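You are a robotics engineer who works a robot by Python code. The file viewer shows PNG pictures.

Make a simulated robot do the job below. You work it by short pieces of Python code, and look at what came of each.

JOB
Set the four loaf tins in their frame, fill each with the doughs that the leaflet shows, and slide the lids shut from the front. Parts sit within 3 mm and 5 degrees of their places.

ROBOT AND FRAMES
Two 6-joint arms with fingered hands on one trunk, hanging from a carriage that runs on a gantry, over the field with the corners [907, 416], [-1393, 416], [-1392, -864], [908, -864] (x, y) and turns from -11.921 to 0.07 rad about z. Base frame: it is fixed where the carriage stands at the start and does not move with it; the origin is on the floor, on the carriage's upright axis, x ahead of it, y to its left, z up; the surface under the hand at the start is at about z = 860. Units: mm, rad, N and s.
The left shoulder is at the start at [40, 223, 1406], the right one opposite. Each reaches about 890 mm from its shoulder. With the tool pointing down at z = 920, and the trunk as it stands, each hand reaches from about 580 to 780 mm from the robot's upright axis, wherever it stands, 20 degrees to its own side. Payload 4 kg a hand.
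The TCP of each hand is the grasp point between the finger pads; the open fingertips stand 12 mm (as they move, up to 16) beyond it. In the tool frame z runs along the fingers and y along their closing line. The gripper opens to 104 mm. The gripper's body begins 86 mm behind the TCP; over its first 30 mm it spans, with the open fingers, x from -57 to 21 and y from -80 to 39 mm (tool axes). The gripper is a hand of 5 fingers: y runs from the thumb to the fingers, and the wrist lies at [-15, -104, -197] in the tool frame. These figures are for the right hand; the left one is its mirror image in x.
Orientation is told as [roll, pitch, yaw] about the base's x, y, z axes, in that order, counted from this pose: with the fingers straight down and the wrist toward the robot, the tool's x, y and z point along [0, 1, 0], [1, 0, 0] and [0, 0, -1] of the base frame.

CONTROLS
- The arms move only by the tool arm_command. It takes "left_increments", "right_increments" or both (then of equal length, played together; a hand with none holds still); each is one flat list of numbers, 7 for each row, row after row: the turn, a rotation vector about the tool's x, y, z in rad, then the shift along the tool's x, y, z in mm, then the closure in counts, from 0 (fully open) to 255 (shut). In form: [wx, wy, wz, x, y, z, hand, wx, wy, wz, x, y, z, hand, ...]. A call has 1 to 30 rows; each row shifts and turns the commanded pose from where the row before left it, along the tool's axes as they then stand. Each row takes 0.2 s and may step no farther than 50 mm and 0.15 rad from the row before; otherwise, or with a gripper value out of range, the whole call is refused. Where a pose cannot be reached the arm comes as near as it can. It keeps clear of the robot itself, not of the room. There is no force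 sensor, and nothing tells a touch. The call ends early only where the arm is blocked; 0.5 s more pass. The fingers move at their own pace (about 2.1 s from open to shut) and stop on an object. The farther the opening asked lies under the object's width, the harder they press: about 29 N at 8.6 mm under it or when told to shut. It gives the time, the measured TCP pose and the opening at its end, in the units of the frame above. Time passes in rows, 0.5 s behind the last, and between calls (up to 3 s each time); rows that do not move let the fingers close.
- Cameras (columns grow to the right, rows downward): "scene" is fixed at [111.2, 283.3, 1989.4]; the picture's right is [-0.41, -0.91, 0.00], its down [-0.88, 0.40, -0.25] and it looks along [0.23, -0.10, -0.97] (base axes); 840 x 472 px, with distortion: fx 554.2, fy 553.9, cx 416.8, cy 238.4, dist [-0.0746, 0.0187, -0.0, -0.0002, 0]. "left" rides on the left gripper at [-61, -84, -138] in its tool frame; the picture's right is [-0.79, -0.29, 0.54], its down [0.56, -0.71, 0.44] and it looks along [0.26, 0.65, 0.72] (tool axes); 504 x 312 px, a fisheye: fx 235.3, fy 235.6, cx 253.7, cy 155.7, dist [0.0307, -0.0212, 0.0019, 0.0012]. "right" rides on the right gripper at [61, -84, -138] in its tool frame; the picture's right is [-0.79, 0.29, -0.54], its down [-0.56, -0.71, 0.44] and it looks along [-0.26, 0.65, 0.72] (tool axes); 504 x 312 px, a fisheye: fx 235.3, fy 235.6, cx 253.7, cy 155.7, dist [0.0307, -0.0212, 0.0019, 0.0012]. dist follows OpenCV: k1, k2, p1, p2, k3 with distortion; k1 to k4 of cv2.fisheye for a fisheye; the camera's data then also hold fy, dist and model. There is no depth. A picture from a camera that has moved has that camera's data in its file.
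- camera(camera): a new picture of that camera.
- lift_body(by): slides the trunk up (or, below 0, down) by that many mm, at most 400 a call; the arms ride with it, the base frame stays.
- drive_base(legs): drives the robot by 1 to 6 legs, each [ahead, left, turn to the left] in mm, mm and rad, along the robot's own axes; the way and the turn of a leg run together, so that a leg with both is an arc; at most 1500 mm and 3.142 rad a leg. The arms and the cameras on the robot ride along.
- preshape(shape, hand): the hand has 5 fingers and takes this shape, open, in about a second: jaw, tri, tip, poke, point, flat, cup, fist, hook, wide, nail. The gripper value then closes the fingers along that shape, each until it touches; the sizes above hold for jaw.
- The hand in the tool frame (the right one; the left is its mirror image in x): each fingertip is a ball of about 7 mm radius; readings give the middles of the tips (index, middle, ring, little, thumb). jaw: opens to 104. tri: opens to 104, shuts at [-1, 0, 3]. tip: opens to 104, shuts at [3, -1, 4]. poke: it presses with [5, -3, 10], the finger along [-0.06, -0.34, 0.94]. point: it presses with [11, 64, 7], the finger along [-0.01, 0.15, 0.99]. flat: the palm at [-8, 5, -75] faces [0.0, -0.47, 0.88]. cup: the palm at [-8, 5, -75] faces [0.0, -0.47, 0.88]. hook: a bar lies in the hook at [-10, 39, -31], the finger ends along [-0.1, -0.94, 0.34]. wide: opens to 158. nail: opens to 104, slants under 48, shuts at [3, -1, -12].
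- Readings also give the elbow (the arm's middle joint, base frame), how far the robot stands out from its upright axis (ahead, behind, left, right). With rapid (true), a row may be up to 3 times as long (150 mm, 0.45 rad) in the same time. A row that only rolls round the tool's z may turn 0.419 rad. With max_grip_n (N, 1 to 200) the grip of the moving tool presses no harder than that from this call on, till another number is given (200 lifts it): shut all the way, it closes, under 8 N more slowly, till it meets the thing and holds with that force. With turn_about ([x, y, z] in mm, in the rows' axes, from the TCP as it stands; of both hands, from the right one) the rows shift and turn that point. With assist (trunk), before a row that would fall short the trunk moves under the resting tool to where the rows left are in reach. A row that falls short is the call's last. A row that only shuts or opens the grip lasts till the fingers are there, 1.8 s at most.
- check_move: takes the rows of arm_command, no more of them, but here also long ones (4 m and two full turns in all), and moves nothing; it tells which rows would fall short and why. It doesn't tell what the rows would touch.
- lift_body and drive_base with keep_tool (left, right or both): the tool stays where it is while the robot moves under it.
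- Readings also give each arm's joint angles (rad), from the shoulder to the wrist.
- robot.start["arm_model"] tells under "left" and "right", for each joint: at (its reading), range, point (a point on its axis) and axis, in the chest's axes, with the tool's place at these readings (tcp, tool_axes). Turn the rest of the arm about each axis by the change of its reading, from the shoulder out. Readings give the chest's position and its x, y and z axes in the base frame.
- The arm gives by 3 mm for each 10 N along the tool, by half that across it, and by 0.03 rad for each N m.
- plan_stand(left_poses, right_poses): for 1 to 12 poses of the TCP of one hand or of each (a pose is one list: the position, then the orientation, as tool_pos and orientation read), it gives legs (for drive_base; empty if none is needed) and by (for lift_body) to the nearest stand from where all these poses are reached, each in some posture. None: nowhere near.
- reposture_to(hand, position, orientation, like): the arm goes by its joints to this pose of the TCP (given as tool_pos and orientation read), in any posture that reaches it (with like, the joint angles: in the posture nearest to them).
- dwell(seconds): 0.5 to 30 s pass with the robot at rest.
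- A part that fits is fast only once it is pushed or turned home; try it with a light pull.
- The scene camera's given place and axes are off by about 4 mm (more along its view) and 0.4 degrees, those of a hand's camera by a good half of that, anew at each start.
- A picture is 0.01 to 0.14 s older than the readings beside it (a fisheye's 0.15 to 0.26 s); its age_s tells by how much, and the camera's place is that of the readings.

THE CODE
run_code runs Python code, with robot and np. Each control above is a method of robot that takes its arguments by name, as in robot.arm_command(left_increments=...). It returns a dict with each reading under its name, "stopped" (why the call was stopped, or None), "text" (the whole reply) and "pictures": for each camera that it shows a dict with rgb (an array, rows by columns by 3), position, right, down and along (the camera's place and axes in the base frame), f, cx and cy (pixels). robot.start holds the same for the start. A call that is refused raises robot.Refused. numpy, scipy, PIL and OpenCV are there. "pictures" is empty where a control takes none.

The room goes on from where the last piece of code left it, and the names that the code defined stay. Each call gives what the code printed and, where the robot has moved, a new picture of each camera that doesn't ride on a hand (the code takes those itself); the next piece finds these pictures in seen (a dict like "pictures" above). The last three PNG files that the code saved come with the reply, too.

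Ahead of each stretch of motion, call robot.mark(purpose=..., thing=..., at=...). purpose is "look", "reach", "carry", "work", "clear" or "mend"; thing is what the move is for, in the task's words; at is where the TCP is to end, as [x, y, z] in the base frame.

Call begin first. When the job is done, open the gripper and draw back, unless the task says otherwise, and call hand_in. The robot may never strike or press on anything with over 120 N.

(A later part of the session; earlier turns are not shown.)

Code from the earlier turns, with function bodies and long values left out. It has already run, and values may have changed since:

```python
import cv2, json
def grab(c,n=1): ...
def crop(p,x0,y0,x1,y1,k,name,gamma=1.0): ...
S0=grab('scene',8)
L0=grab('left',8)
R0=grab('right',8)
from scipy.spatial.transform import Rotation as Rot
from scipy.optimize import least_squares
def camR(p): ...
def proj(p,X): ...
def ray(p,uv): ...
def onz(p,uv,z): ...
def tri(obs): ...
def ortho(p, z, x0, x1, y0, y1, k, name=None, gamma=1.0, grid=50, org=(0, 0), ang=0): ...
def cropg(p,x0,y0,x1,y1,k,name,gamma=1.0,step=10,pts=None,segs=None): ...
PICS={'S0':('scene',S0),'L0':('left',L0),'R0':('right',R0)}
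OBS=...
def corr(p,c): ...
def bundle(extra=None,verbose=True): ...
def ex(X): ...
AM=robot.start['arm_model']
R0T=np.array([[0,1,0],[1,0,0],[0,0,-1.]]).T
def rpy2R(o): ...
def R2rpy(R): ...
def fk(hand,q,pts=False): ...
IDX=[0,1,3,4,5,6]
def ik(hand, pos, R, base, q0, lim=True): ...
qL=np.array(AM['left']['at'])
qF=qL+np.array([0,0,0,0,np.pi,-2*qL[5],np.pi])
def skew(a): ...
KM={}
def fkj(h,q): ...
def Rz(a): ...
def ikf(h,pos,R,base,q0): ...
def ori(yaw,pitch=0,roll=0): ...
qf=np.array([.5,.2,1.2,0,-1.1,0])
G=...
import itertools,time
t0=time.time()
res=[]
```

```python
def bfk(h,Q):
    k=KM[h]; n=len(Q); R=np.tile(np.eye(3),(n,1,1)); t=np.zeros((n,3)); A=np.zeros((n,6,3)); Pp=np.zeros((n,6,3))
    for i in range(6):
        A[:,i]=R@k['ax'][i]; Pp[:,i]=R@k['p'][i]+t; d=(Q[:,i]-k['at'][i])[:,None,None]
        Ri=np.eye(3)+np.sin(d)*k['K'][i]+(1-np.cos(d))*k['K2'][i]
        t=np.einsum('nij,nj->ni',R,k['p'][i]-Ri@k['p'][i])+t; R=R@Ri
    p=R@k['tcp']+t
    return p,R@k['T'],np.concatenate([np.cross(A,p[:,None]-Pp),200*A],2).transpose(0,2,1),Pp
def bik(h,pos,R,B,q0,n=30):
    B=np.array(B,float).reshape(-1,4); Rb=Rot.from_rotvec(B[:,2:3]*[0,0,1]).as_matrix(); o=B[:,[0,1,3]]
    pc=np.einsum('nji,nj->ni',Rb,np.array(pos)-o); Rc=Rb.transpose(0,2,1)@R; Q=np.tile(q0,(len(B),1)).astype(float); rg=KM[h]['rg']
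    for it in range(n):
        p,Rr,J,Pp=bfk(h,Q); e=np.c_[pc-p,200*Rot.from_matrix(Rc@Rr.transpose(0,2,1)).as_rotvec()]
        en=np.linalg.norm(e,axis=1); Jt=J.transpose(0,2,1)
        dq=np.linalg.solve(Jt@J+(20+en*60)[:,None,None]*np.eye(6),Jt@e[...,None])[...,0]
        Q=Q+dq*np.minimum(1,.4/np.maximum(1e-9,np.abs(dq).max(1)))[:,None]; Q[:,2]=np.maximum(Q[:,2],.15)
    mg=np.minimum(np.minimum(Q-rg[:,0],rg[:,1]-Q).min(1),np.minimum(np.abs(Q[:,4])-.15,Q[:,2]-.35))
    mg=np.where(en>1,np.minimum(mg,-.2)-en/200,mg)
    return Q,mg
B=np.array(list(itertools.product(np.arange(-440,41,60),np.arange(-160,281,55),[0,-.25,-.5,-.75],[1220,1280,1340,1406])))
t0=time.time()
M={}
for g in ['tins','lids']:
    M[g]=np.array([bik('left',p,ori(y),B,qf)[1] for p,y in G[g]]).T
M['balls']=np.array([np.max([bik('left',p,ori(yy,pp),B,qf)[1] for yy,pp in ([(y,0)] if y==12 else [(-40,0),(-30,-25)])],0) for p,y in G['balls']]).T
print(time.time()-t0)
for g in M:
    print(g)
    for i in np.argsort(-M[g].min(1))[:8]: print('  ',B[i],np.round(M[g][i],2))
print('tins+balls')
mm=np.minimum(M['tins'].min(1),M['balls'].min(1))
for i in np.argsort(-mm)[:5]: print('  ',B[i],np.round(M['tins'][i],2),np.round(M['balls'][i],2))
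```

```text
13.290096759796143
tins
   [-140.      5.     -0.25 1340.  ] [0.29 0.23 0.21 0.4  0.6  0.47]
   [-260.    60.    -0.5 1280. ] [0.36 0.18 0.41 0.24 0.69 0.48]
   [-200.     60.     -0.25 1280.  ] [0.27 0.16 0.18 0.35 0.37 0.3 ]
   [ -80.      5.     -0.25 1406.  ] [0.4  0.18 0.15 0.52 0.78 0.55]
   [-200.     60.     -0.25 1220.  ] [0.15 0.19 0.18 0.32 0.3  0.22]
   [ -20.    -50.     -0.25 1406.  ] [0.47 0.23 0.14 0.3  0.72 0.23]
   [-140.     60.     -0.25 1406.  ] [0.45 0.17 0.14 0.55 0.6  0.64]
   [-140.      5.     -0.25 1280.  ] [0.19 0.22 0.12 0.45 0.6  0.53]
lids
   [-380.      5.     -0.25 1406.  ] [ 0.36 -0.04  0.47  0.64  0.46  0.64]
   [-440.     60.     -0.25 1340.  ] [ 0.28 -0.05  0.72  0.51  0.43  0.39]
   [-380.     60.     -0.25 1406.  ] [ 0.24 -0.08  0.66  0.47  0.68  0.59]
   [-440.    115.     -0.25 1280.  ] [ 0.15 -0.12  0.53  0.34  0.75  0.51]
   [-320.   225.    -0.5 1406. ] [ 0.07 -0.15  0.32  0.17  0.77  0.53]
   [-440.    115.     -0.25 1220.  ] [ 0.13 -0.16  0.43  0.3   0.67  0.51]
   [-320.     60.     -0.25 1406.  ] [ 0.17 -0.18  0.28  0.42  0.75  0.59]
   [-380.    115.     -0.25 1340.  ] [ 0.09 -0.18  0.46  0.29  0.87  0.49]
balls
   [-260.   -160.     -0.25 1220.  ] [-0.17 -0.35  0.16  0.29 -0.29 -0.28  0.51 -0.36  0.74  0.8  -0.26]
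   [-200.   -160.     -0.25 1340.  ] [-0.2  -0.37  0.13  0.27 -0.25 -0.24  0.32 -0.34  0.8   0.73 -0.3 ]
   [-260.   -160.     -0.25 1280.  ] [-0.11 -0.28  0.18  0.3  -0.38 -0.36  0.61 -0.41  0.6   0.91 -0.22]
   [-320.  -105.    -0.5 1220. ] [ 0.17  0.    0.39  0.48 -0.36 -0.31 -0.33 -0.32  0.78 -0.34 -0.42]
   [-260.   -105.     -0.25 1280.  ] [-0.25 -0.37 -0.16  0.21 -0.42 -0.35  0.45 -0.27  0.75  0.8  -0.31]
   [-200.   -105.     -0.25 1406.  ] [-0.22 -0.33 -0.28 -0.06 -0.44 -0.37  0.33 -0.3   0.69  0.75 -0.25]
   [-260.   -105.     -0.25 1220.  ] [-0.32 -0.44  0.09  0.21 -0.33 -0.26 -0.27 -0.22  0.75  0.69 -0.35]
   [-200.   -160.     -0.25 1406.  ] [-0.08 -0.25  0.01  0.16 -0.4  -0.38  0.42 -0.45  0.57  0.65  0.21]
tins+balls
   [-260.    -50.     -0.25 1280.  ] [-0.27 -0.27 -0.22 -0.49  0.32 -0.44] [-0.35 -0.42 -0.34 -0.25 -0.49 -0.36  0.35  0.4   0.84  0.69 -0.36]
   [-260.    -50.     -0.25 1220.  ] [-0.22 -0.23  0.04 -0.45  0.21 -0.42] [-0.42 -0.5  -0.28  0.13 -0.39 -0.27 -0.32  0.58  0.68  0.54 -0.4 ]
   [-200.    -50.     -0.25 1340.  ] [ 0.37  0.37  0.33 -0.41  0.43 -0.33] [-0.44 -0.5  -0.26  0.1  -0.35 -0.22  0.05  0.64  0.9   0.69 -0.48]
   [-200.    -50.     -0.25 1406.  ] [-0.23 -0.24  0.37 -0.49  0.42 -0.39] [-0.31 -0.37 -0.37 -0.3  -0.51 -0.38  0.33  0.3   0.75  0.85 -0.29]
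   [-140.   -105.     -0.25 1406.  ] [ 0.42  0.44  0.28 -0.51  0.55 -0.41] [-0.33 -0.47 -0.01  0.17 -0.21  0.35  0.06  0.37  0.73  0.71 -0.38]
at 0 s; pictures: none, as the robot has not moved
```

```python
from scipy.optimize import minimize
def margins(h,poses,base,q0=None):
    q0=qf if q0 is None else q0
    return bik(h,np.array([p for p,R in poses],float),np.array([R for p,R in poses]),np.tile(base,(len(poses),1)),q0)
TP=[((483,y,z),ori(-90)) for y in (166,-66) for z in (908,985)]+[((x,y,z),ori(-78)) for x,y in ((362,568),(413,334)) for z in (908,985)]
for z in (1406,1340):
    s=minimize(lambda v:-margins('left',TP,[v[0]*100,v[1]*100,v[2]/4,z])[1].min(),[-.9,.05,-1],method='Nelder-Mead',options=dict(maxfev=150,initial_simplex=np.array([-.9,.05,-1])+np.vstack([np.zeros(3),.4*np.eye(3)])))
    b=[s.x[0]*100,s.x[1]*100,s.x[2]/4,z]; print(np.round(b,2),margins('left',TP,b))
print(robot.plan_stand(left_poses=[list(map(float,p))+[float(v) for v in R2rpy(R)] for p,R in TP])['text'])
print(robot.check_move(left_increments=[0,0,.5,100,0,-20,0]))
```

```text
[-169.77   58.76   -0.45 1406.  ] (array([[ 0.483,  0.425,  1.143,  0.996, -1.479, -1.297],
       [ 0.471,  0.494,  1.383,  1.059, -1.61 , -1.11 ],
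       [ 0.786, -0.007,  0.742,  0.598, -1.27 , -1.226],
       [ 0.744, -0.009,  1.061,  0.567, -1.5  , -1.07 ],
       [-0.021,  1.116,  0.742,  1.923, -1.369, -1.877],
       [-0.501,  1.452,  1.006,  2.47 , -1.185, -1.864],
       [-0.049,  0.903,  1.473,  1.495, -1.144, -1.152],
       [-0.164,  1.158,  1.668,  1.682, -1.042, -1.004]]), array([0.529, 0.397, 0.392, 0.392, 0.392, 0.392, 0.864, 0.845]))
[-193.24   32.81   -0.46 1340.  ] (array([[ 0.532,  0.535,  1.215,  1.085, -1.584, -1.221],
       [ 0.559,  0.604,  1.392,  1.16 , -1.7  , -1.054],
       [ 0.785,  0.066,  0.95 ,  0.633, -1.46 , -1.134],
       [ 0.807,  0.072,  1.154,  0.635, -1.644, -1.004],
       [ 0.082,  1.209,  0.656,  1.912, -1.502, -1.866],
       [-0.484,  1.555,  0.859,  2.552, -1.34 , -1.881],
       [-0.063,  1.102,  1.495,  1.685, -1.142, -1.127],
       [-0.214,  1.421,  1.624,  1.983, -0.985, -1.079]]), array([0.423, 0.307, 0.467, 0.363, 0.306, 0.31 , 0.865, 0.835]))
legs: None
by: None
{'stopped': None, 'text': 'left hand would fall short: row 1 (row 1: joint 6 at its end (1 is at the shoulder); short by 75.0 mm and 0.384 rad; another posture of the arm reaches the last pose; with assist the robot looks for a place from which the rows are in reach)\nleft fingertips at the last pose, as now bent (base frame): [[523.0, 269.0, 1080.0], [534.0, 287.0, 1079.0], [544.0, 305.0, 1082.0], [552.0, 328.0, 1100.0], [426.0, 335.0, 1080.0]]', 'left hand would fall short': 'row 1 (row 1: joint 6 at its end (1 is at the shoulder); short by 75.0 mm and 0.384 rad; another posture of the arm reaches the last pose; with assist the robot looks for a place from which the rows are in reach)', 'left fingertips at the last pose, as now bent (base frame)': [[523.0, 269.0, 1080.0], [534.0, 287.0, 1079.0], [544.0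, 305.0, 1082.0], [552.0, 328.0, 1100.0], [426.0, 335.0, 1080.0]], 'pictures': {}}
at 0 s; pictures: scene
```

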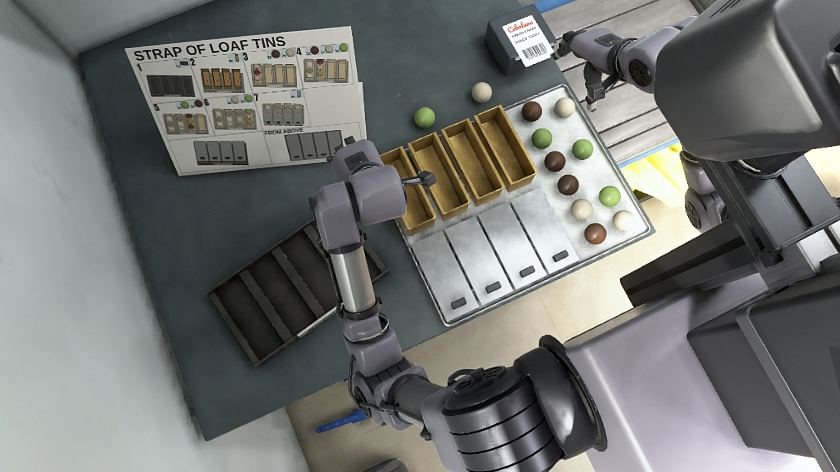

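```python
def ps(poses,h='left'):
    r=robot.plan_stand(**{h+'_poses':[list(map(float,p))+[float(v) for v in R2rpy(R)] for p,R in poses]}); return r['legs'],r['by']
for t in TP: print(t[0],ps([t]))
TP2=[((483,y,z),ori(-90)) for y in (111,-122) for z in (908,985)]+[((x,y,z),ori(-78)) for x,y in ((374,514),(425,280)) for z in (908,985)]
print(ps(TP2),ps(TP2[:4]),ps(TP2[4:]),ps(TP2[2:6]))
for z in (1406,1340):
    s=minimize(lambda v:-margins('left',TP2,[v[0]*100,v[1]*100,v[2]/4,z])[1].min(),[-1.5,0,-1.7],method='Nelder-Mead',options=dict(maxfev=150,initial_simplex=np.array([-1.5,0,-1.7])+np.vstack([np.zeros(3),.4*np.eye(3)])))
    b=[s.x[0]*100,s.x[1]*100,s.x[2]/4,z]; Q,m=margins('left',TP2,b); print(np.round(b,2),Q,m)
    print(bfk('left',Q)[3][4]@Rz(b[2]).T+[b[0],b[1],b[3]])
```

```text
(483, 166, 908) ([], -100.0)
(483, 166, 985) ([], 0.0)
(483, -66, 908) ([[0.0, 0.0, -0.262]], 0.0)
(483, -66, 985) ([[0.0, -75.0, 0.0]], 0.0)
(362, 568, 908) ([[0.0, 75.0, 0.0]], -100.0)
(362, 568, 985) ([[0.0, 75.0, 0.0]], 0.0)
(413, 334, 908) ([], 0.0)
(413, 334, 985) ([], 0.0)
([[75.0, 0.0, 0.0], [0.0, 0.0, -0.262]], 100.0) ([[0.0, 0.0, -0.262]], -100.0) ([[0.0, 75.0, 0.0]], -100.0) (None, None)
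[-169.25   14.76   -0.47 1406.  ] [[ 0.463  0.43   1.172  0.999 -1.469 -1.27 ]
 [ 0.453  0.5    1.407  1.061 -1.599 -1.084]
 [ 0.786 -0.007  0.742  0.594 -1.259 -1.21 ]
 [ 0.744 -0.01   1.06   0.561 -1.49  -1.055]
 [-0.019  1.115  0.742  1.924 -1.359 -1.863]
 [-0.497  1.451  1.006  2.469 -1.176 -1.848]
 [-0.025  0.892  1.451  1.482 -1.15  -1.146]
 [-0.134  1.135  1.648  1.657 -1.063 -0.991]] [0.538 0.408 0.392 0.392 0.392 0.394 0.857 0.865]
[[ -65.094  132.986 1406.   ]
 [ -33.4    196.072 1406.   ]
 [ 129.836  459.877 1254.09 ]
 [ 206.469  515.163 1212.169]
 [ 366.958  619.279 1105.323]
 [ 373.789  586.91  1061.406]]
[-205.53    1.72   -0.49 1340.  ] [[ 0.553  0.529  1.182  1.068 -1.565 -1.21 ]
 [ 0.578  0.596  1.363  1.137 -1.685 -1.044]
 [ 0.849  0.072  0.831  0.631 -1.4   -1.144]
 [ 0.856  0.077  1.061  0.626 -1.594 -1.008]
 [ 0.079  1.208  0.671  1.918 -1.475 -1.827]
 [-0.467  1.551  0.871  2.541 -1.316 -1.84 ]
 [ 0.008  1.054  1.449  1.624 -1.182 -1.104]
 [-0.094  1.312  1.59   1.847 -1.085 -1.008]] [0.443 0.322 0.473 0.413 0.321 0.321 0.826 0.922]
[[ -98.103  116.981 1340.   ]
 [ -64.655  179.154 1340.   ]
 [ 122.828  443.618 1220.732]
 [ 200.941  503.769 1189.64 ]
 [ 366.958  619.278 1105.324]
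 [ 373.789  586.91  1061.406]]
at 0 s; pictures: scene
```

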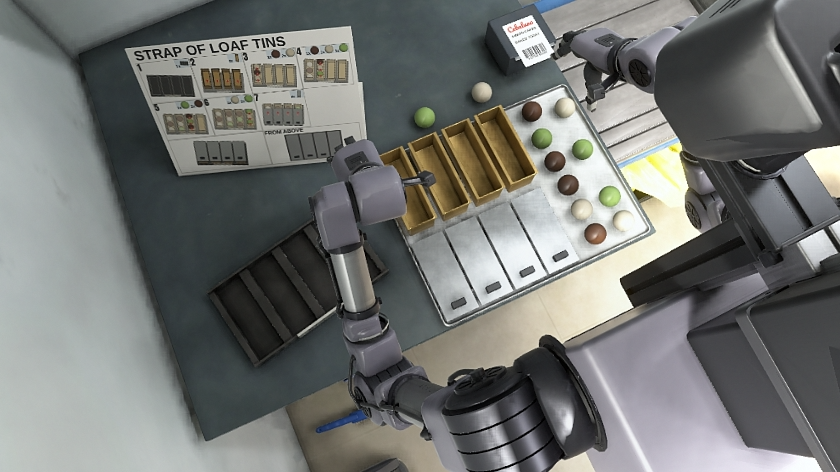

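```python
def marg2(h,pos,R,B,q0=None):
    Q,m=bik(h,pos,R,B,qf if q0 is None else q0)
    J=bfk(h,Q)[2]; sv=np.linalg.svd(J,compute_uv=False)[:,-1]
    return Q,np.minimum(m,sv/100),sv
B=np.array(list(itertools.product(np.arange(-260,61,40),np.arange(-120,121,30),[0,-.12,-.25,-.37,-.5],[1280,1340,1406,1470])))
out=[marg2('left',p,R,B) for p,R in TP2]
m=np.array([o[1] for o in out]).T; sv=np.array([o[2] for o in out]).T
for i in np.argsort(-m.min(1))[:10]: print(B[i],np.round(m[i],2),np.round(sv[i]))
print('z1406'); ii=np.where(B[:,3]==1406)[0]
for i in ii[np.argsort(-m[ii].min(1))[:6]]: print(B[i],np.round(m[i],2),np.round(sv[i]))
```

```text
[-140.      0.     -0.37 1406.  ] [0.48 0.34 0.3  0.28 0.29 0.27 0.73 0.58] [80. 91. 58. 85. 29. 27. 73. 58.]
[-180.      0.     -0.37 1340.  ] [0.38 0.23 0.32 0.32 0.28 0.23 0.63 0.56] [74. 83. 49. 72. 28. 23. 67. 56.]
[-140.     30.     -0.37 1406.  ] [0.48 0.33 0.25 0.23 0.39 0.23 0.74 0.64] [82. 95. 45. 77. 39. 23. 79. 64.]
[-100.      0.     -0.37 1470.  ] [0.59 0.45 0.27 0.25 0.22 0.35 0.75 0.67] [81. 97. 58. 91. 22. 35. 75. 67.]
[ -60.    -30.     -0.37 1470.  ] [0.6  0.49 0.28 0.25 0.21 0.3  0.71 0.49] [ 92.  95.  92. 108.  21.  30.  71.  49.]
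[-140.    30.    -0.5 1470. ] [0.67 0.54 0.27 0.38 0.21 0.3  0.68 0.59] [71. 88. 34. 78. 21. 30. 68. 59.]
[-100.     30.     -0.37 1470.  ] [0.6  0.44 0.23 0.2  0.39 0.35 0.8  0.73] [ 83. 101.  43.  83.  39.  35.  80.  73.]
[ -60.      0.     -0.37 1470.  ] [0.59 0.45 0.23 0.2  0.38 0.27 0.74 0.56] [ 95.  98.  86. 106.  38.  27.  74.  56.]
[-180.     30.     -0.37 1340.  ] [0.38 0.23 0.27 0.27 0.35 0.19 0.61 0.58] [76. 86. 34. 62. 35. 19. 73. 62.]
[-180.    30.    -0.5 1406. ] [0.56 0.43 0.28 0.42 0.27 0.18 0.66 0.47] [70. 82. 34. 70. 27. 18. 66. 47.]
z1406
[-140.      0.     -0.37 1406.  ] [0.48 0.34 0.3  0.28 0.29 0.27 0.73 0.58] [80. 91. 58. 85. 29. 27. 73. 58.]
[-140.     30.     -0.37 1406.  ] [0.48 0.33 0.25 0.23 0.39 0.23 0.74 0.64] [82. 95. 45. 77. 39. 23. 79. 64.]
[-180.    30.    -0.5 1406. ] [0.56 0.43 0.28 0.42 0.27 0.18 0.66 0.47] [70. 82. 34. 70. 27. 18. 66. 47.]
[ -60.    -60.     -0.25 1406.  ] [0.4  0.27 0.19 0.16 0.28 0.26 0.7  0.46] [ 99.  92. 102. 105.  28.  26.  70.  46.]
[-100.    -30.     -0.37 1406.  ] [0.48 0.37 0.3  0.29 0.29 0.16 0.65 0.34] [ 91.  89.  93. 107.  29.  16.  65.  34.]
[-100.    -30.     -0.25 1406.  ] [0.4  0.25 0.19 0.16 0.29 0.34 0.65 0.66] [89. 98. 76. 96. 29. 34. 78. 66.]
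at 0 s; pictures: none, as the robot has not moved
```

```python
ST=dict(robot.start); LOG=[]
def upd(r,show=True):
    global ST
    ST=dict(ST); ST.update({k:v for k,v in r.items() if k!='pictures'}); LOG.append({k:v for k,v in r.items() if k!='pictures'})
    if r.get('stopped'): print('STOPPED:',r['stopped'])
    if show: print('t',ST['clock'],'L',ST['left_tool_pos'],np.degrees(ST['left_orientation']).round(2),'w',ST['left_gripper_width'],'q',np.array(ST['left_joint angles'])[IDX])
    return r
def pose(h='left'): return np.array(ST[h+'_tool_pos'],float),rpy2R(ST[h+'_orientation'])
def base(): 
    b=ST['robot x, y, heading']; return [b[0],b[1],b[2],ST['chest position'][2]]
def drive_to(x,y,hd,**kw):
    b=base(); th=hd-b[2]; d=Rz(-b[2])[:2,:2]@np.array([x-b[0],y-b[1]])
    V=np.eye(2) if abs(th)<1e-4 else np.array([[np.sin(th),-(1-np.cos(th))],[1-np.cos(th),np.sin(th)]])/th
    v=np.linalg.solve(V,d)
    return upd(robot.drive_base(legs=[[float(v[0]),float(v[1]),float(th)]],**kw))
def mark(purpose,thing,at): robot.mark(purpose=purpose,thing=thing,at=[float(round(v,1)) for v in at])
mark('reach','first loaf tin',[379,31,1064])
r=drive_to(-140,10,-.37); print(r['text'])
S1=grab('scene',4); L1=grab('left',6)
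cropg(S1,195,195,405,375,7,'a.png',.55)
cropg(L1,0,0,504,312,3,'b.png',.8,step=0)
```

```text
t 1.8 L [379.3, 29.3, 1063.7] [ -0.52   0.06 -21.77] w 103.6 q [ 0.182  0.304  2.119 -2.861  1.632 -2.985]
clock: 1.8
left_tool_pos: [379.3, 29.3, 1063.7]
left_orientation: [-0.009, 0.001, -0.38]
left_gripper_width: 103.6
left_shape: jaw
left_fingertips: [[-11.3, 58.3, 2.8], [10.5, 59.5, 3.7], [30.9, 58.6, 0.4], [55.3, 54.7, -17.9], [-0.2, -57.7, 1.9]]
left_joint angles: [0.182, 0.304, 0.0, 2.119, -2.861, 1.632, -2.985]
left_elbow: [96.5, 266.7, 1091.1]
right_tool_pos: [232.6, -349.8, 1116.4]
right_orientation: [0.004, 0.001, -0.371]
right_gripper_width: 103.4
right_shape: jaw
right_fingertips: [[10.7, 57.5, 3.4], [-9.6, 58.6, 4.1], [-31.1, 59.5, -0.1], [-55.4, 55.1, -17.3], [0.1, -60.4, 2.0]]
right_joint angles: [0.302, 0.286, 0.0, 2.176, -2.861, 1.81, -2.974]
right_elbow: [-102.2, -349.3, 1099.6]
trunk travel left (down, up): [-579.0, 221.0]
robot x, y, heading: [-141.1, 9.3, -0.375]
stands out: [555.0, 94.0, 389.0, 383.0]
chest position: [-141.0, 12.0, 1406.1]
chest axes: [[0.9314, -0.3639, -0.0002], [0.3639, 0.9314, -0.0001], [0.0002, 0.0, 1.0]]
at 2 s; pictures: scene, a.png, b.png
```

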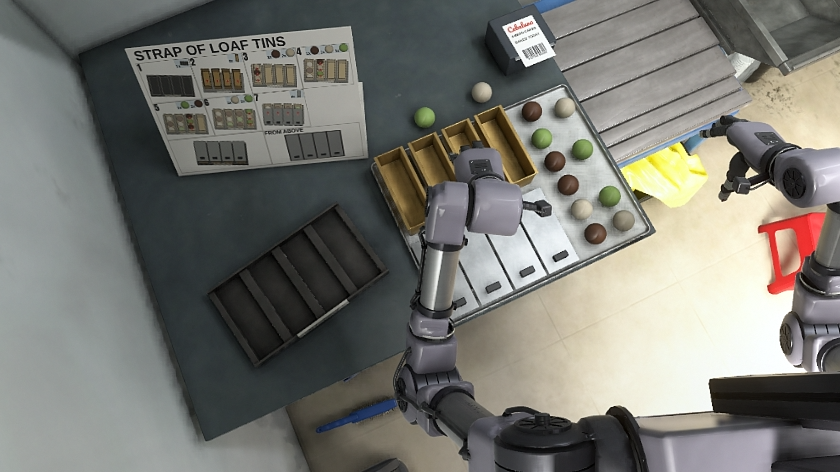

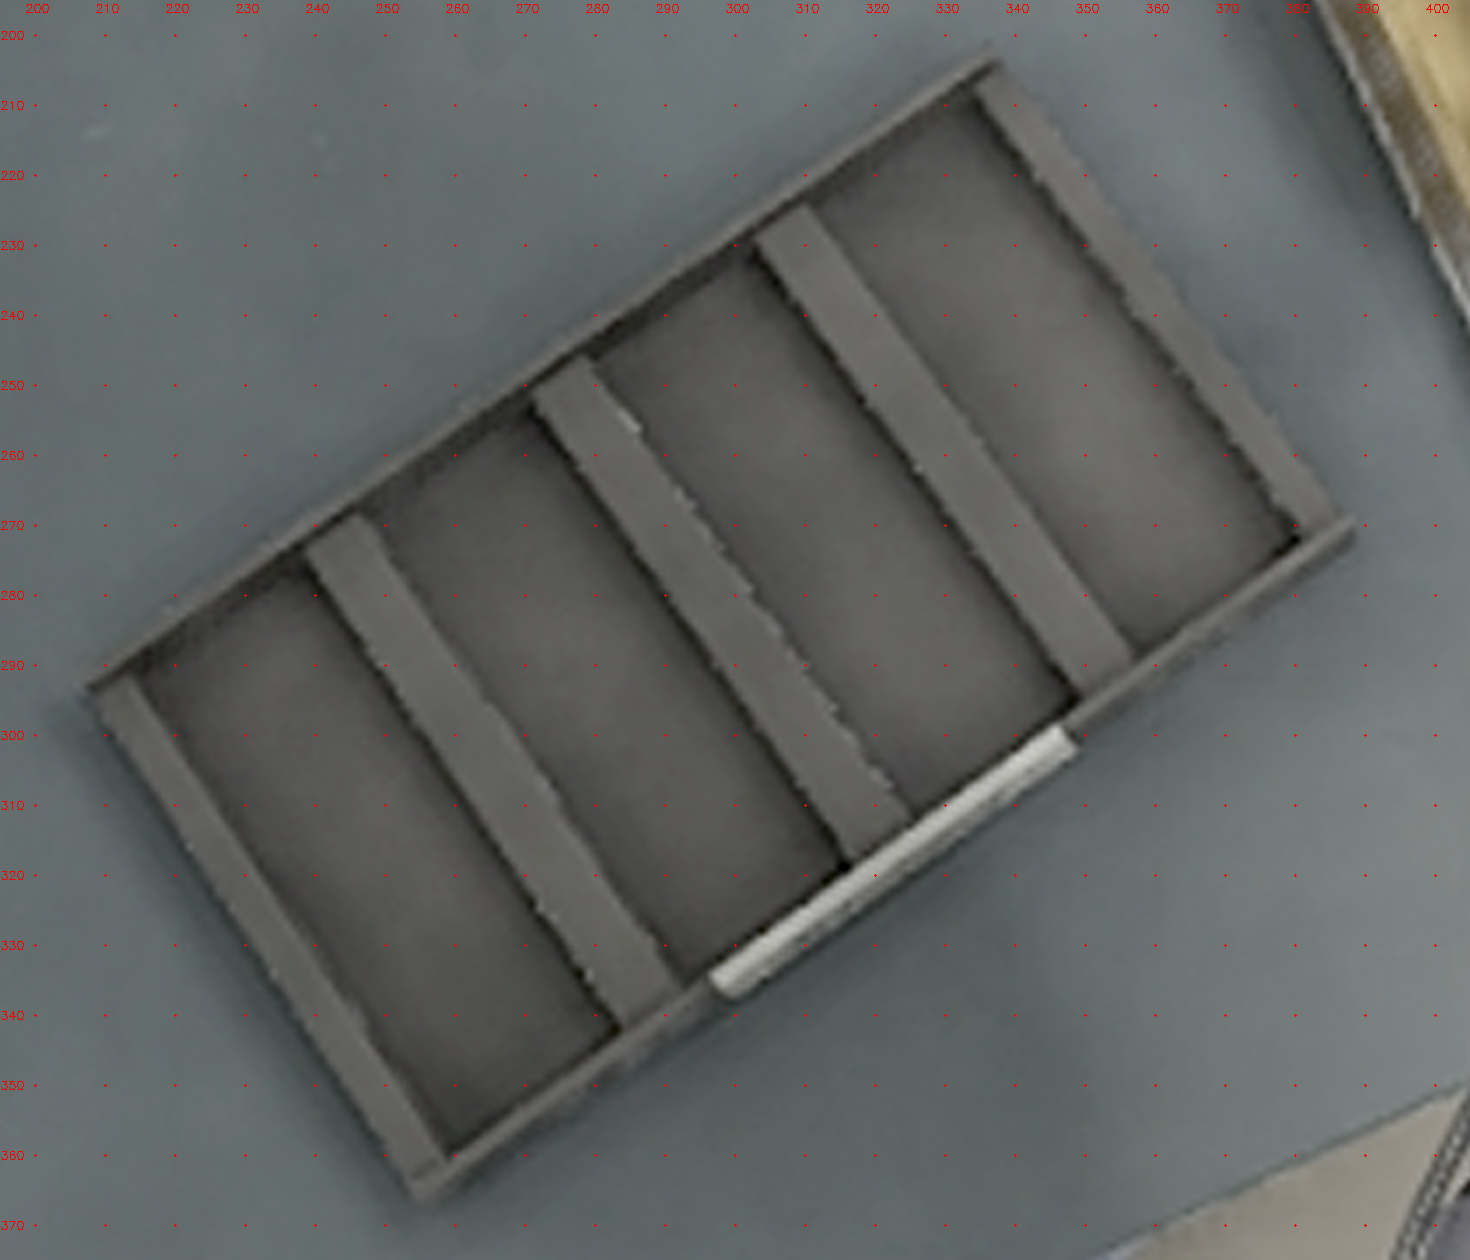

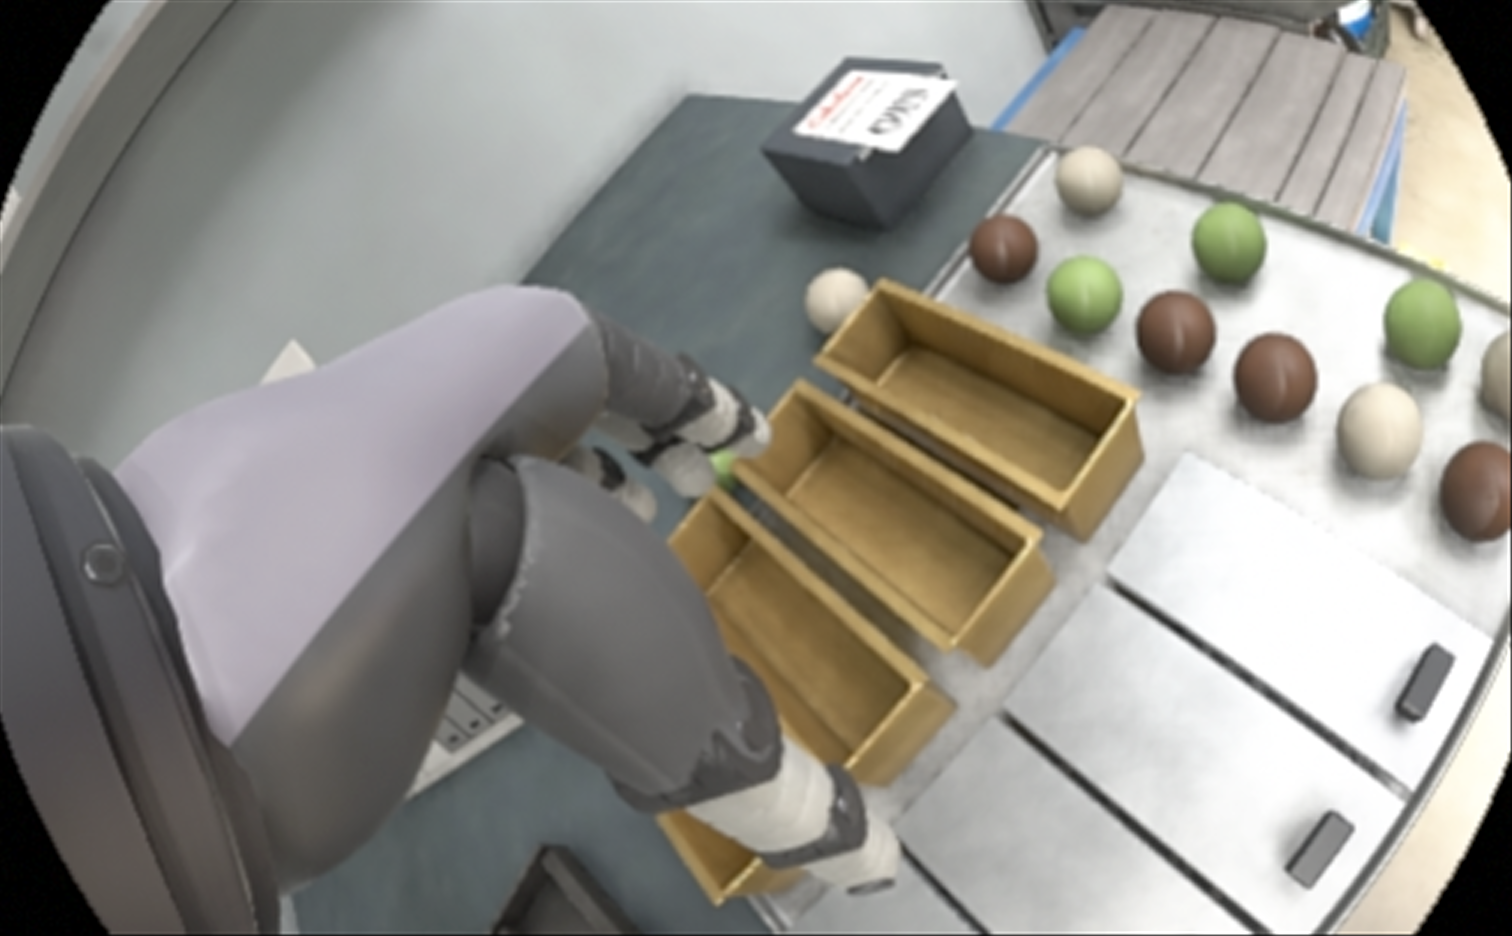

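```python
cropg(L1,215,40,504,240,6,'a.png',1.0)
cropg(L1,280,140,504,312,7,'b.png',1.5)
cropg(S1,365,135,470,260,11,'c.png',1.0)
```

```text
at 2 s; pictures: a.png, b.png, c.png
```

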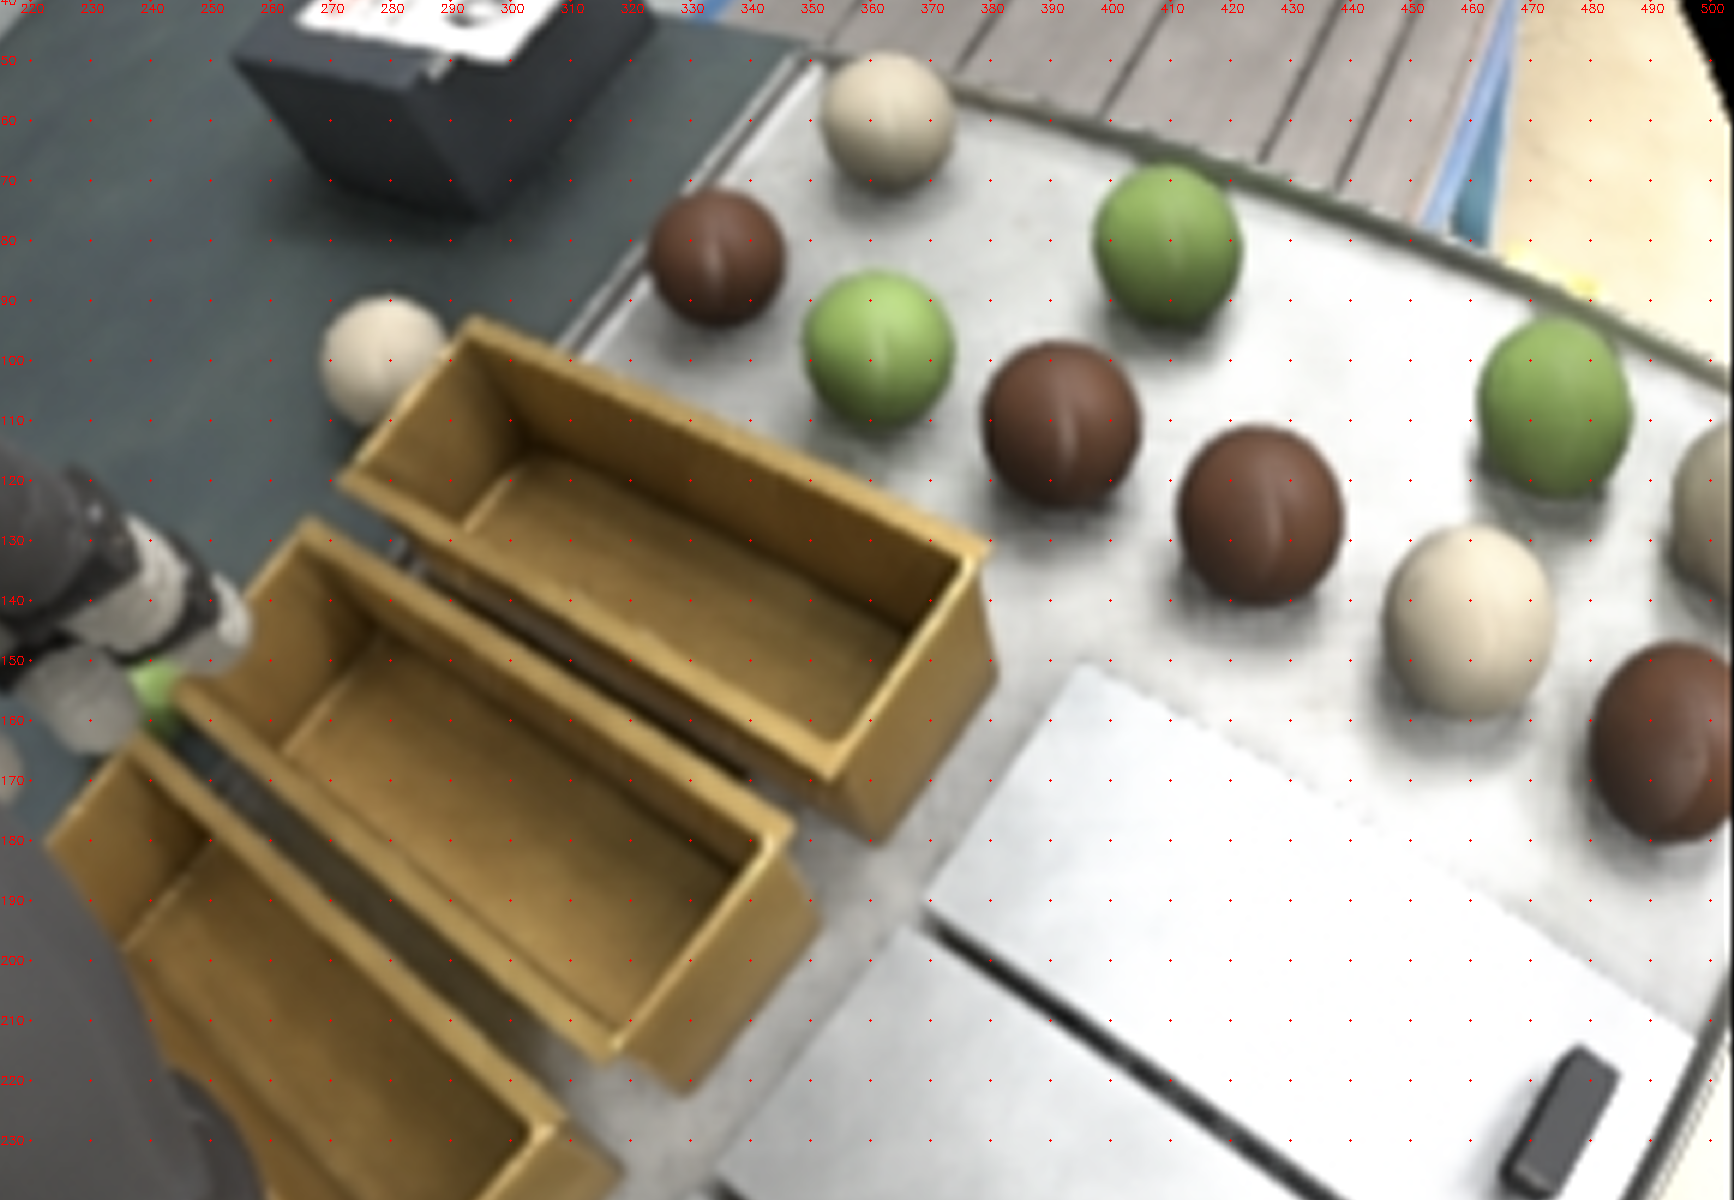

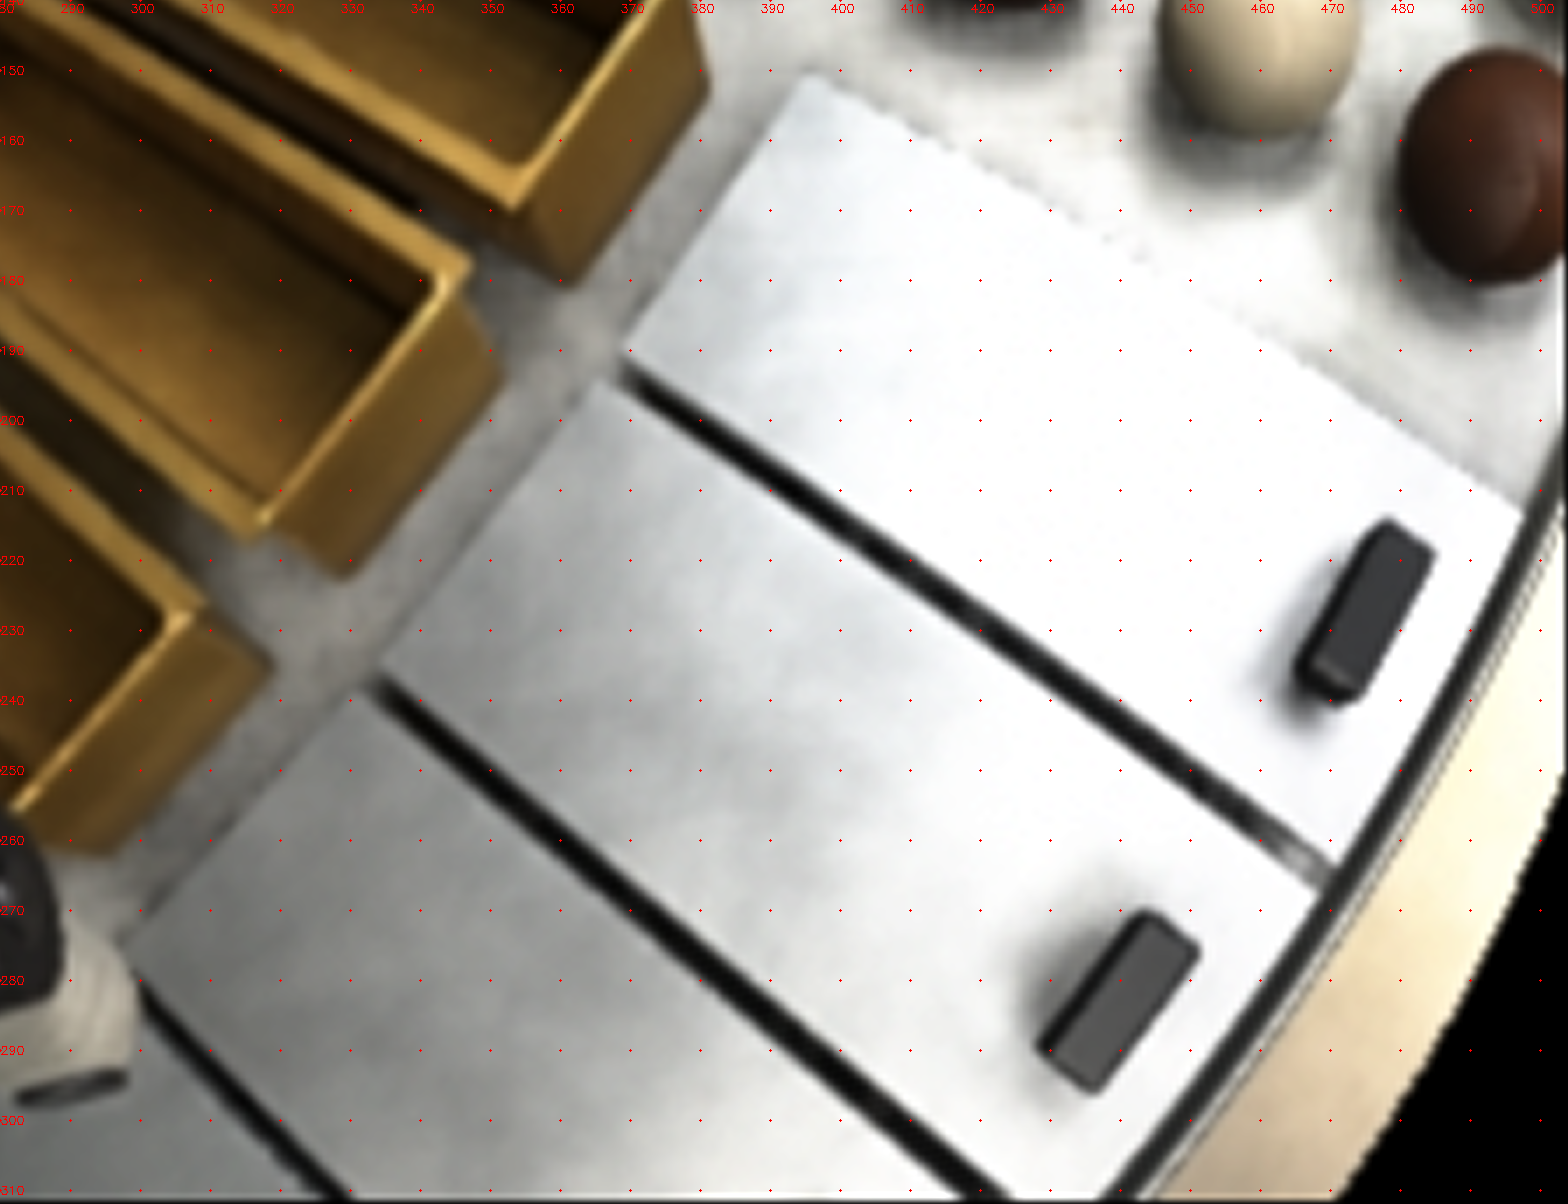

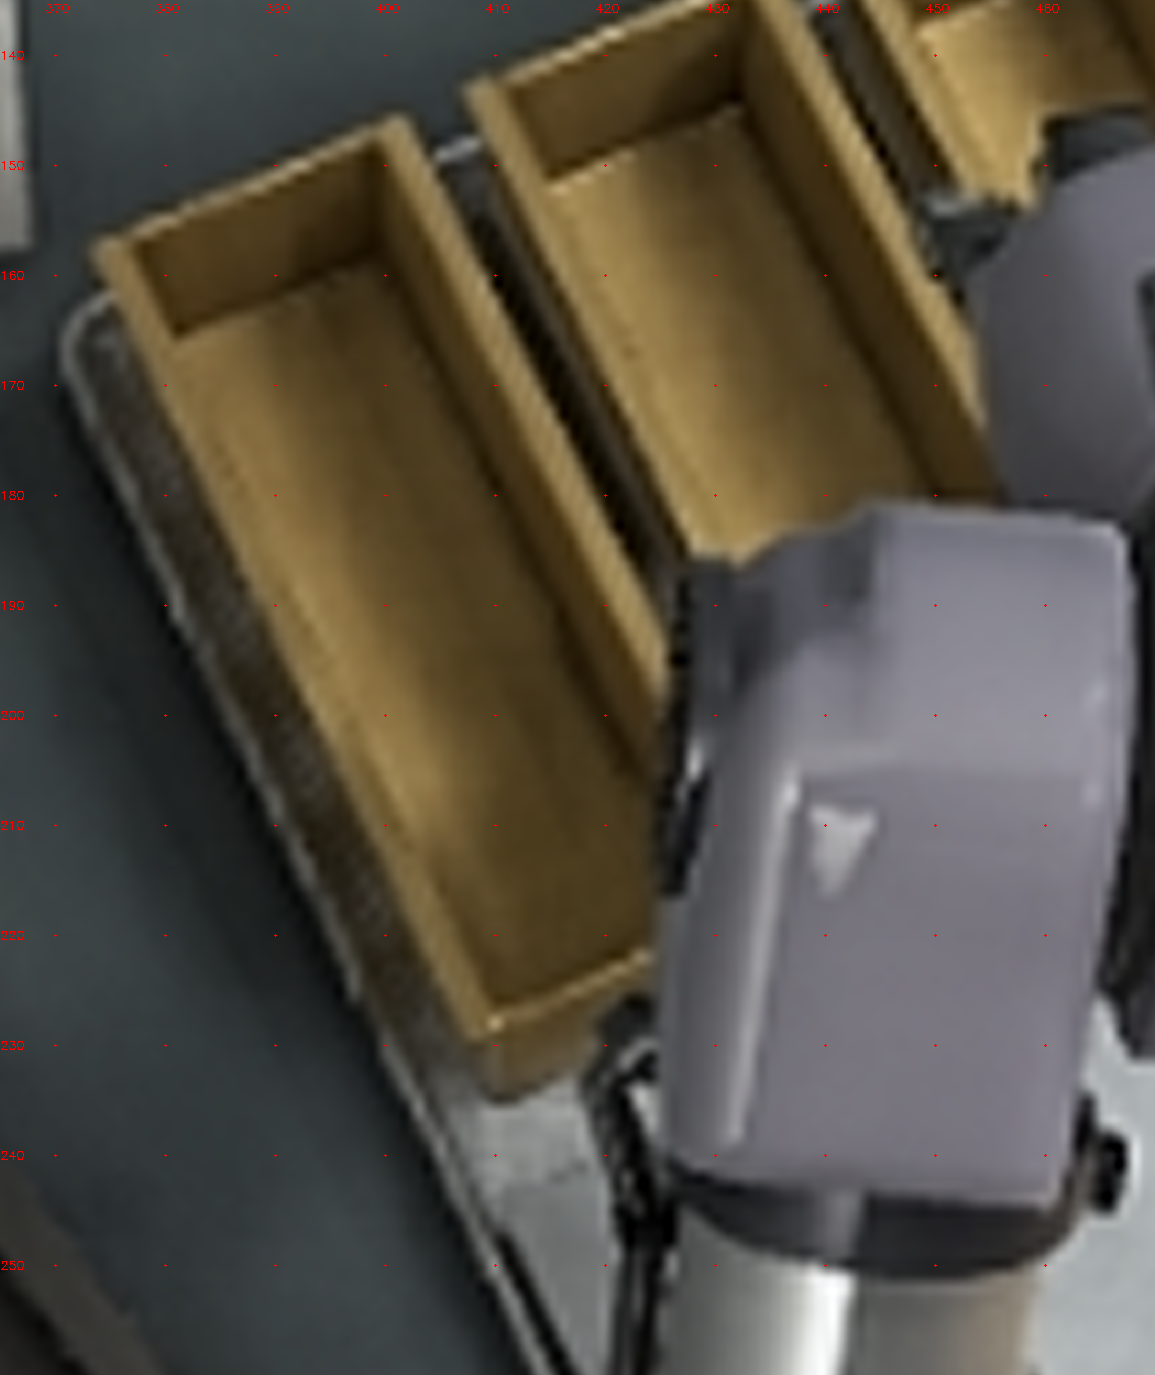

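```python
PICS['L1']=('left',L1)
OBS['L1']=dict(DBR=(293.8,92.3),DBL=(271.3,120.7),DFR=(380.7,131.3),DFL=(353.2,170.2),CBR=(266.3,126),CFR=(347.8,177.7),CFL=(316.2,217),BFR=(309.7,226.3),BBL=(222.5,180.8),DbFL=(361.7,181.3),DbFR=(381.5,153.3),CbFL=(329.2,222.7),CbFR=(352.2,193),
 w2=(363,60.5),b1=(334.5,83),g2=(361.5,98.3),g3=(409.5,80.8),b2=(391.8,110.8),b3=(425.2,125.8),w3=(459.8,143.7),g4=(474,108.2),w1=(279.3,100.5),
 l4BR=(395,150),l4BL=(368.3,190.3),l4FR=(497.7,213.3),l4FL=(471.4,264),l3BR=(365.7,194),l3BL=(334,233.9),l3FR=(468.6,267.9),k4BR=(478,213.9),k4FR=(485.3,219),k4FL=(474.3,238.9),k4BL=(466.9,233.6),k3BR=(444.7,269.7),k3FR=(451.7,276),k3FL=(436.6,296.7),k3BL=(429.6,291))
OBS['S0'].update(ABL=(373.2,157),k4BR=(565.2,249.2),k4FR=(568.6,254.6),k4FL=(556.5,260.2),k4BL=(553.3,255),k3BR=(532.2,264.8),k3FR=(534.9,270.5),k3FL=(523,276.1),k3BL=(520.2,270.8),l4FR=(579.2,259),l4FL=(549.2,273.5),l3FR=(546.8,274.8),l4BR=(540,186.9),l4BL=(510.6,200),l3BR=(507.5,201.3),l3BL=(477.8,214.8),DbFL=(508.4,192.5),DbFR=(530.8,182.1),CbFL=(476.4,206.5),CbFR=(498.9,196.3),b3=(567.9,184.6),w3=(581.5,208.9),g4=(609.4,195.8))
OBS['R0'].update(l4BR=(101.2,275.8),l4BL=(58.6,246.4),l3BR=(56,244.6),l3BL=(21.4,214))
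CC,EE,XX=bundle(ex); print(EE)
for k in XX: print(k,XX[k].round(1),end='; ')
def cal(p,c): return corr(p,CC[c])
S1c=cal(S1,'scene')
for z in (880,890):
    print(z,[onz(S1c,uv,z).round(1) for uv in [(206.3,293),(337,203.2),(388.6,269.7),(253.3,365.5)]])
ortho(S1c,883,-110,110,-190,190,4.5,'a.png',.55,grid=20,org=(393,420),ang=np.radians(12.3));
```

```text
rms 2.057039015379665
scene [-9.157  0.482 -4.456] [ 0.883 -0.909 -1.711]
left [ 2.527  1.388 -1.929] [-1.869 -1.347  2.695]
right [ 3.096 -0.178 -1.286] [-1.877  0.042  0.685]
{'L0': array([ 0.001,  0.   , -0.001,  0.053,  0.48 ,  0.193]), 'R0': array([ 0.   , -0.   , -0.   , -0.092,  0.002,  0.012]), 'L1': array([-0.   , -0.   ,  0.   , -0.146, -0.602, -0.146])}
ABL [572.1 172.6 921.5]; ABR [572.3 107.2 921.4]; AFL [399.  172.9 921.5]; AFR [399.6 107.7 921.5]; BBL [572.6  94.5 921.5]; BBR [572.2  29.6 921.6]; BFL [398.5  97.5 921.5]; BFR [398.8  30.6 921.6]; CBL [572.   17.2 921.5]; CBR [572.2 -48.1 921.6]; CFL [399.   16.8 921.5]; CFR [399.  -47.9 921.3]; CbFL [398.5  12.6 871.1]; CbFR [399.  -41.7 870.4]; DBL [571.8 -60.5 921.5]; DBR [ 572.1 -126.2  921.6]; DFL [399.  -60.1 921.3]; DFR [ 398.5 -125.3  921.4]; DbFL [397.7 -63.8 871.4]; DbFR [ 403.1 -123.6  854.4]; b1 [ 544.8 -196.2  881.3]; b2 [ 417.3 -185.4  881.6]; b3 [ 356.9 -184.5  883.6]; g1 [632.2  26.5 877.5]; g2 [ 477.5 -185.6  880.9]; g3 [ 417.2 -254.8  882.6]; g4 [ 297.5 -253.7  883.5]; k3BL [231.6   0.1 900.3]; k3BR [232.2 -28.9 898.4]; k3FL [219.7   0.2 900.1]; k3FR [219.6 -28.2 897.9]; k4BL [232.5 -78.2 896.8]; k4BR [ 232.5 -104.3  901.6]; k4FL [220.2 -78.3 897.3]; k4FR [ 219.8 -105.5  899. ]; l3BL [379.1  20.5 881.3]; l3BR [378.7 -50.  880. ]; l3FR [203.  -49.8 883.6]; l4BL [378.3 -55.8 882.8]; l4BR [ 379.3 -128.7  879. ]; l4FL [203.1 -55.1 885.6]; l4FR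 [ 203.8 -126.5  884.8]; w1 [ 635.4 -117.1  878.1]; w2 [ 522.9 -269.2  881.2]; w3 [ 297.3 -184.7  883. ]; 880 [array([459.6, 598.2, 880. ]), array([525.7, 279.8, 880. ]), array([348.6, 238.7, 880. ]), array([283.3, 560.6, 880. ])]
890 [array([456.5, 595.4, 890. ]), array([521.9, 279.8, 890. ]), array([346.5, 239.1, 890. ]), array([281.8, 558.1, 890. ])]
at 2 s; pictures: a.png
```

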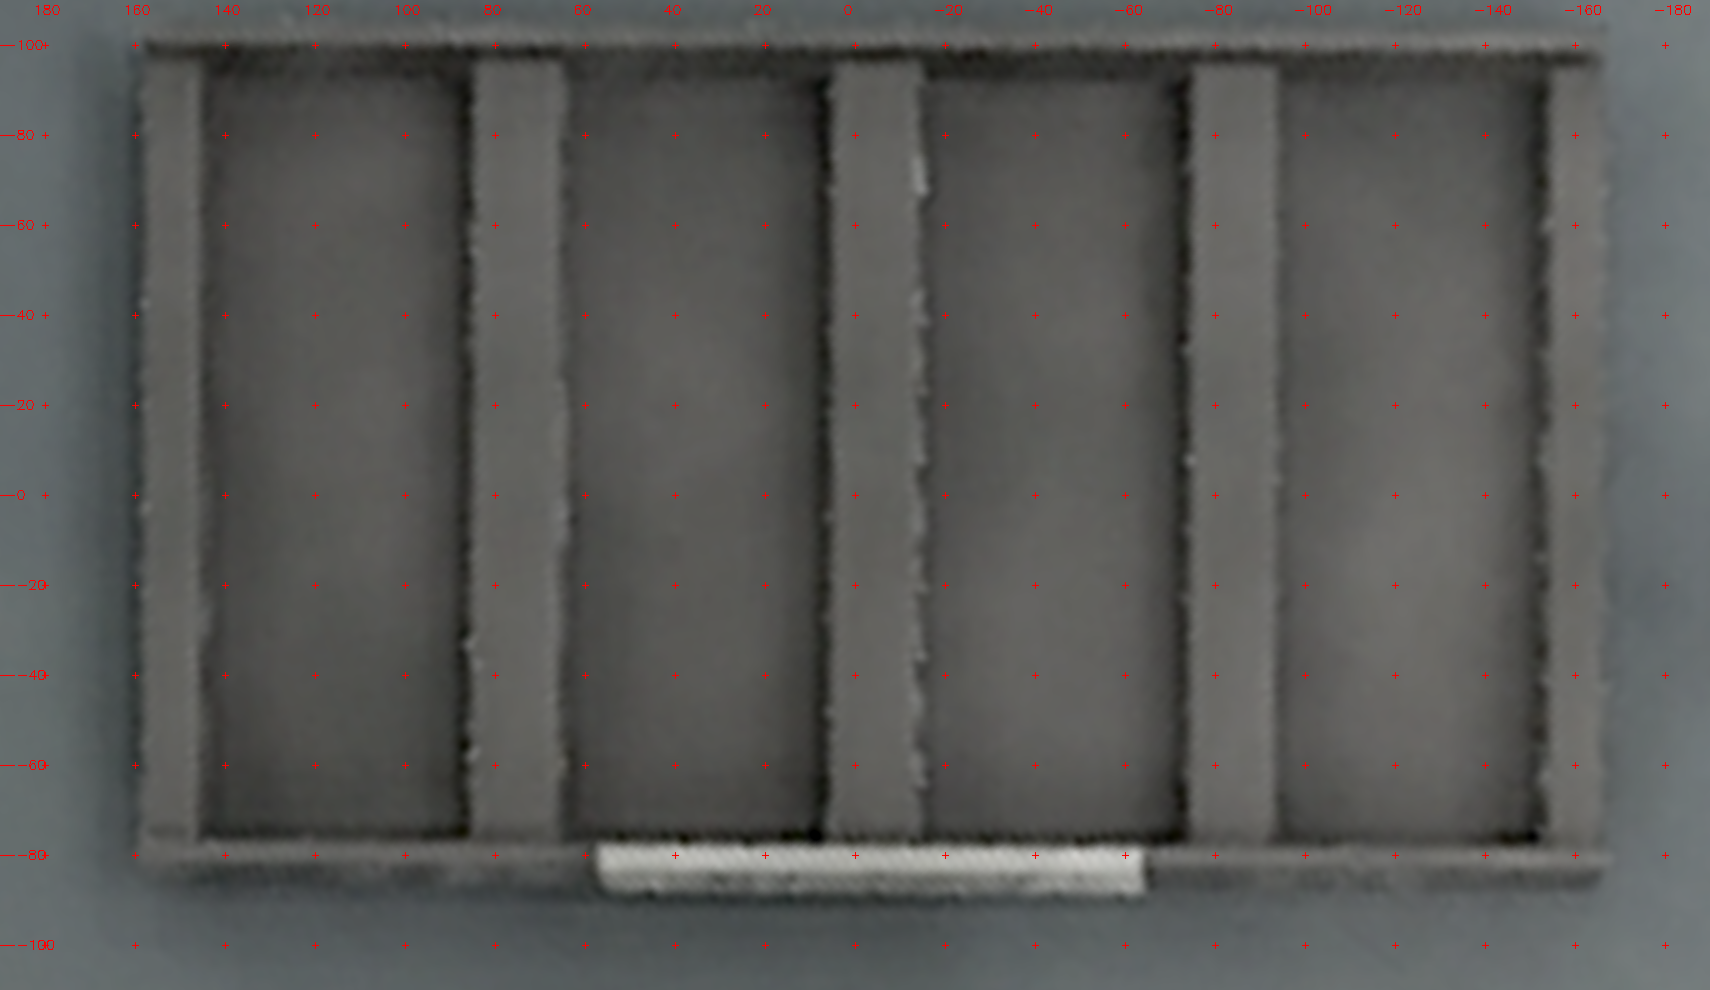

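```python
def resid(th=.8):
    for k,o in OBS.items():
        p=corr(PICS[k][1],CC[PICS[k][0]]+EE.get(k,0))
        print(k,{n:(proj(p,XX[n])-o[n]).round(1).tolist() for n in o if n in XX and np.abs(proj(p,XX[n])-o[n]).max()>th})
resid()
cropg(cal(L1,'left'),300,100,440,240,9,'a.png',1.0,pts=[XX[k] for k in XX])
cropg(cal(S0,'scene'),465,155,565,235,13,'b.png',1.0,pts=[XX[k] for k in XX])
```

```text
L0 {}
R0 {'l4BL': [-0.0, 0.9]}
S0 {'BFL': [-0.8, 0.3]}
L1 {'BBL': [-7.6, 9.1]}
at 2 s; pictures: a.png, b.png
```

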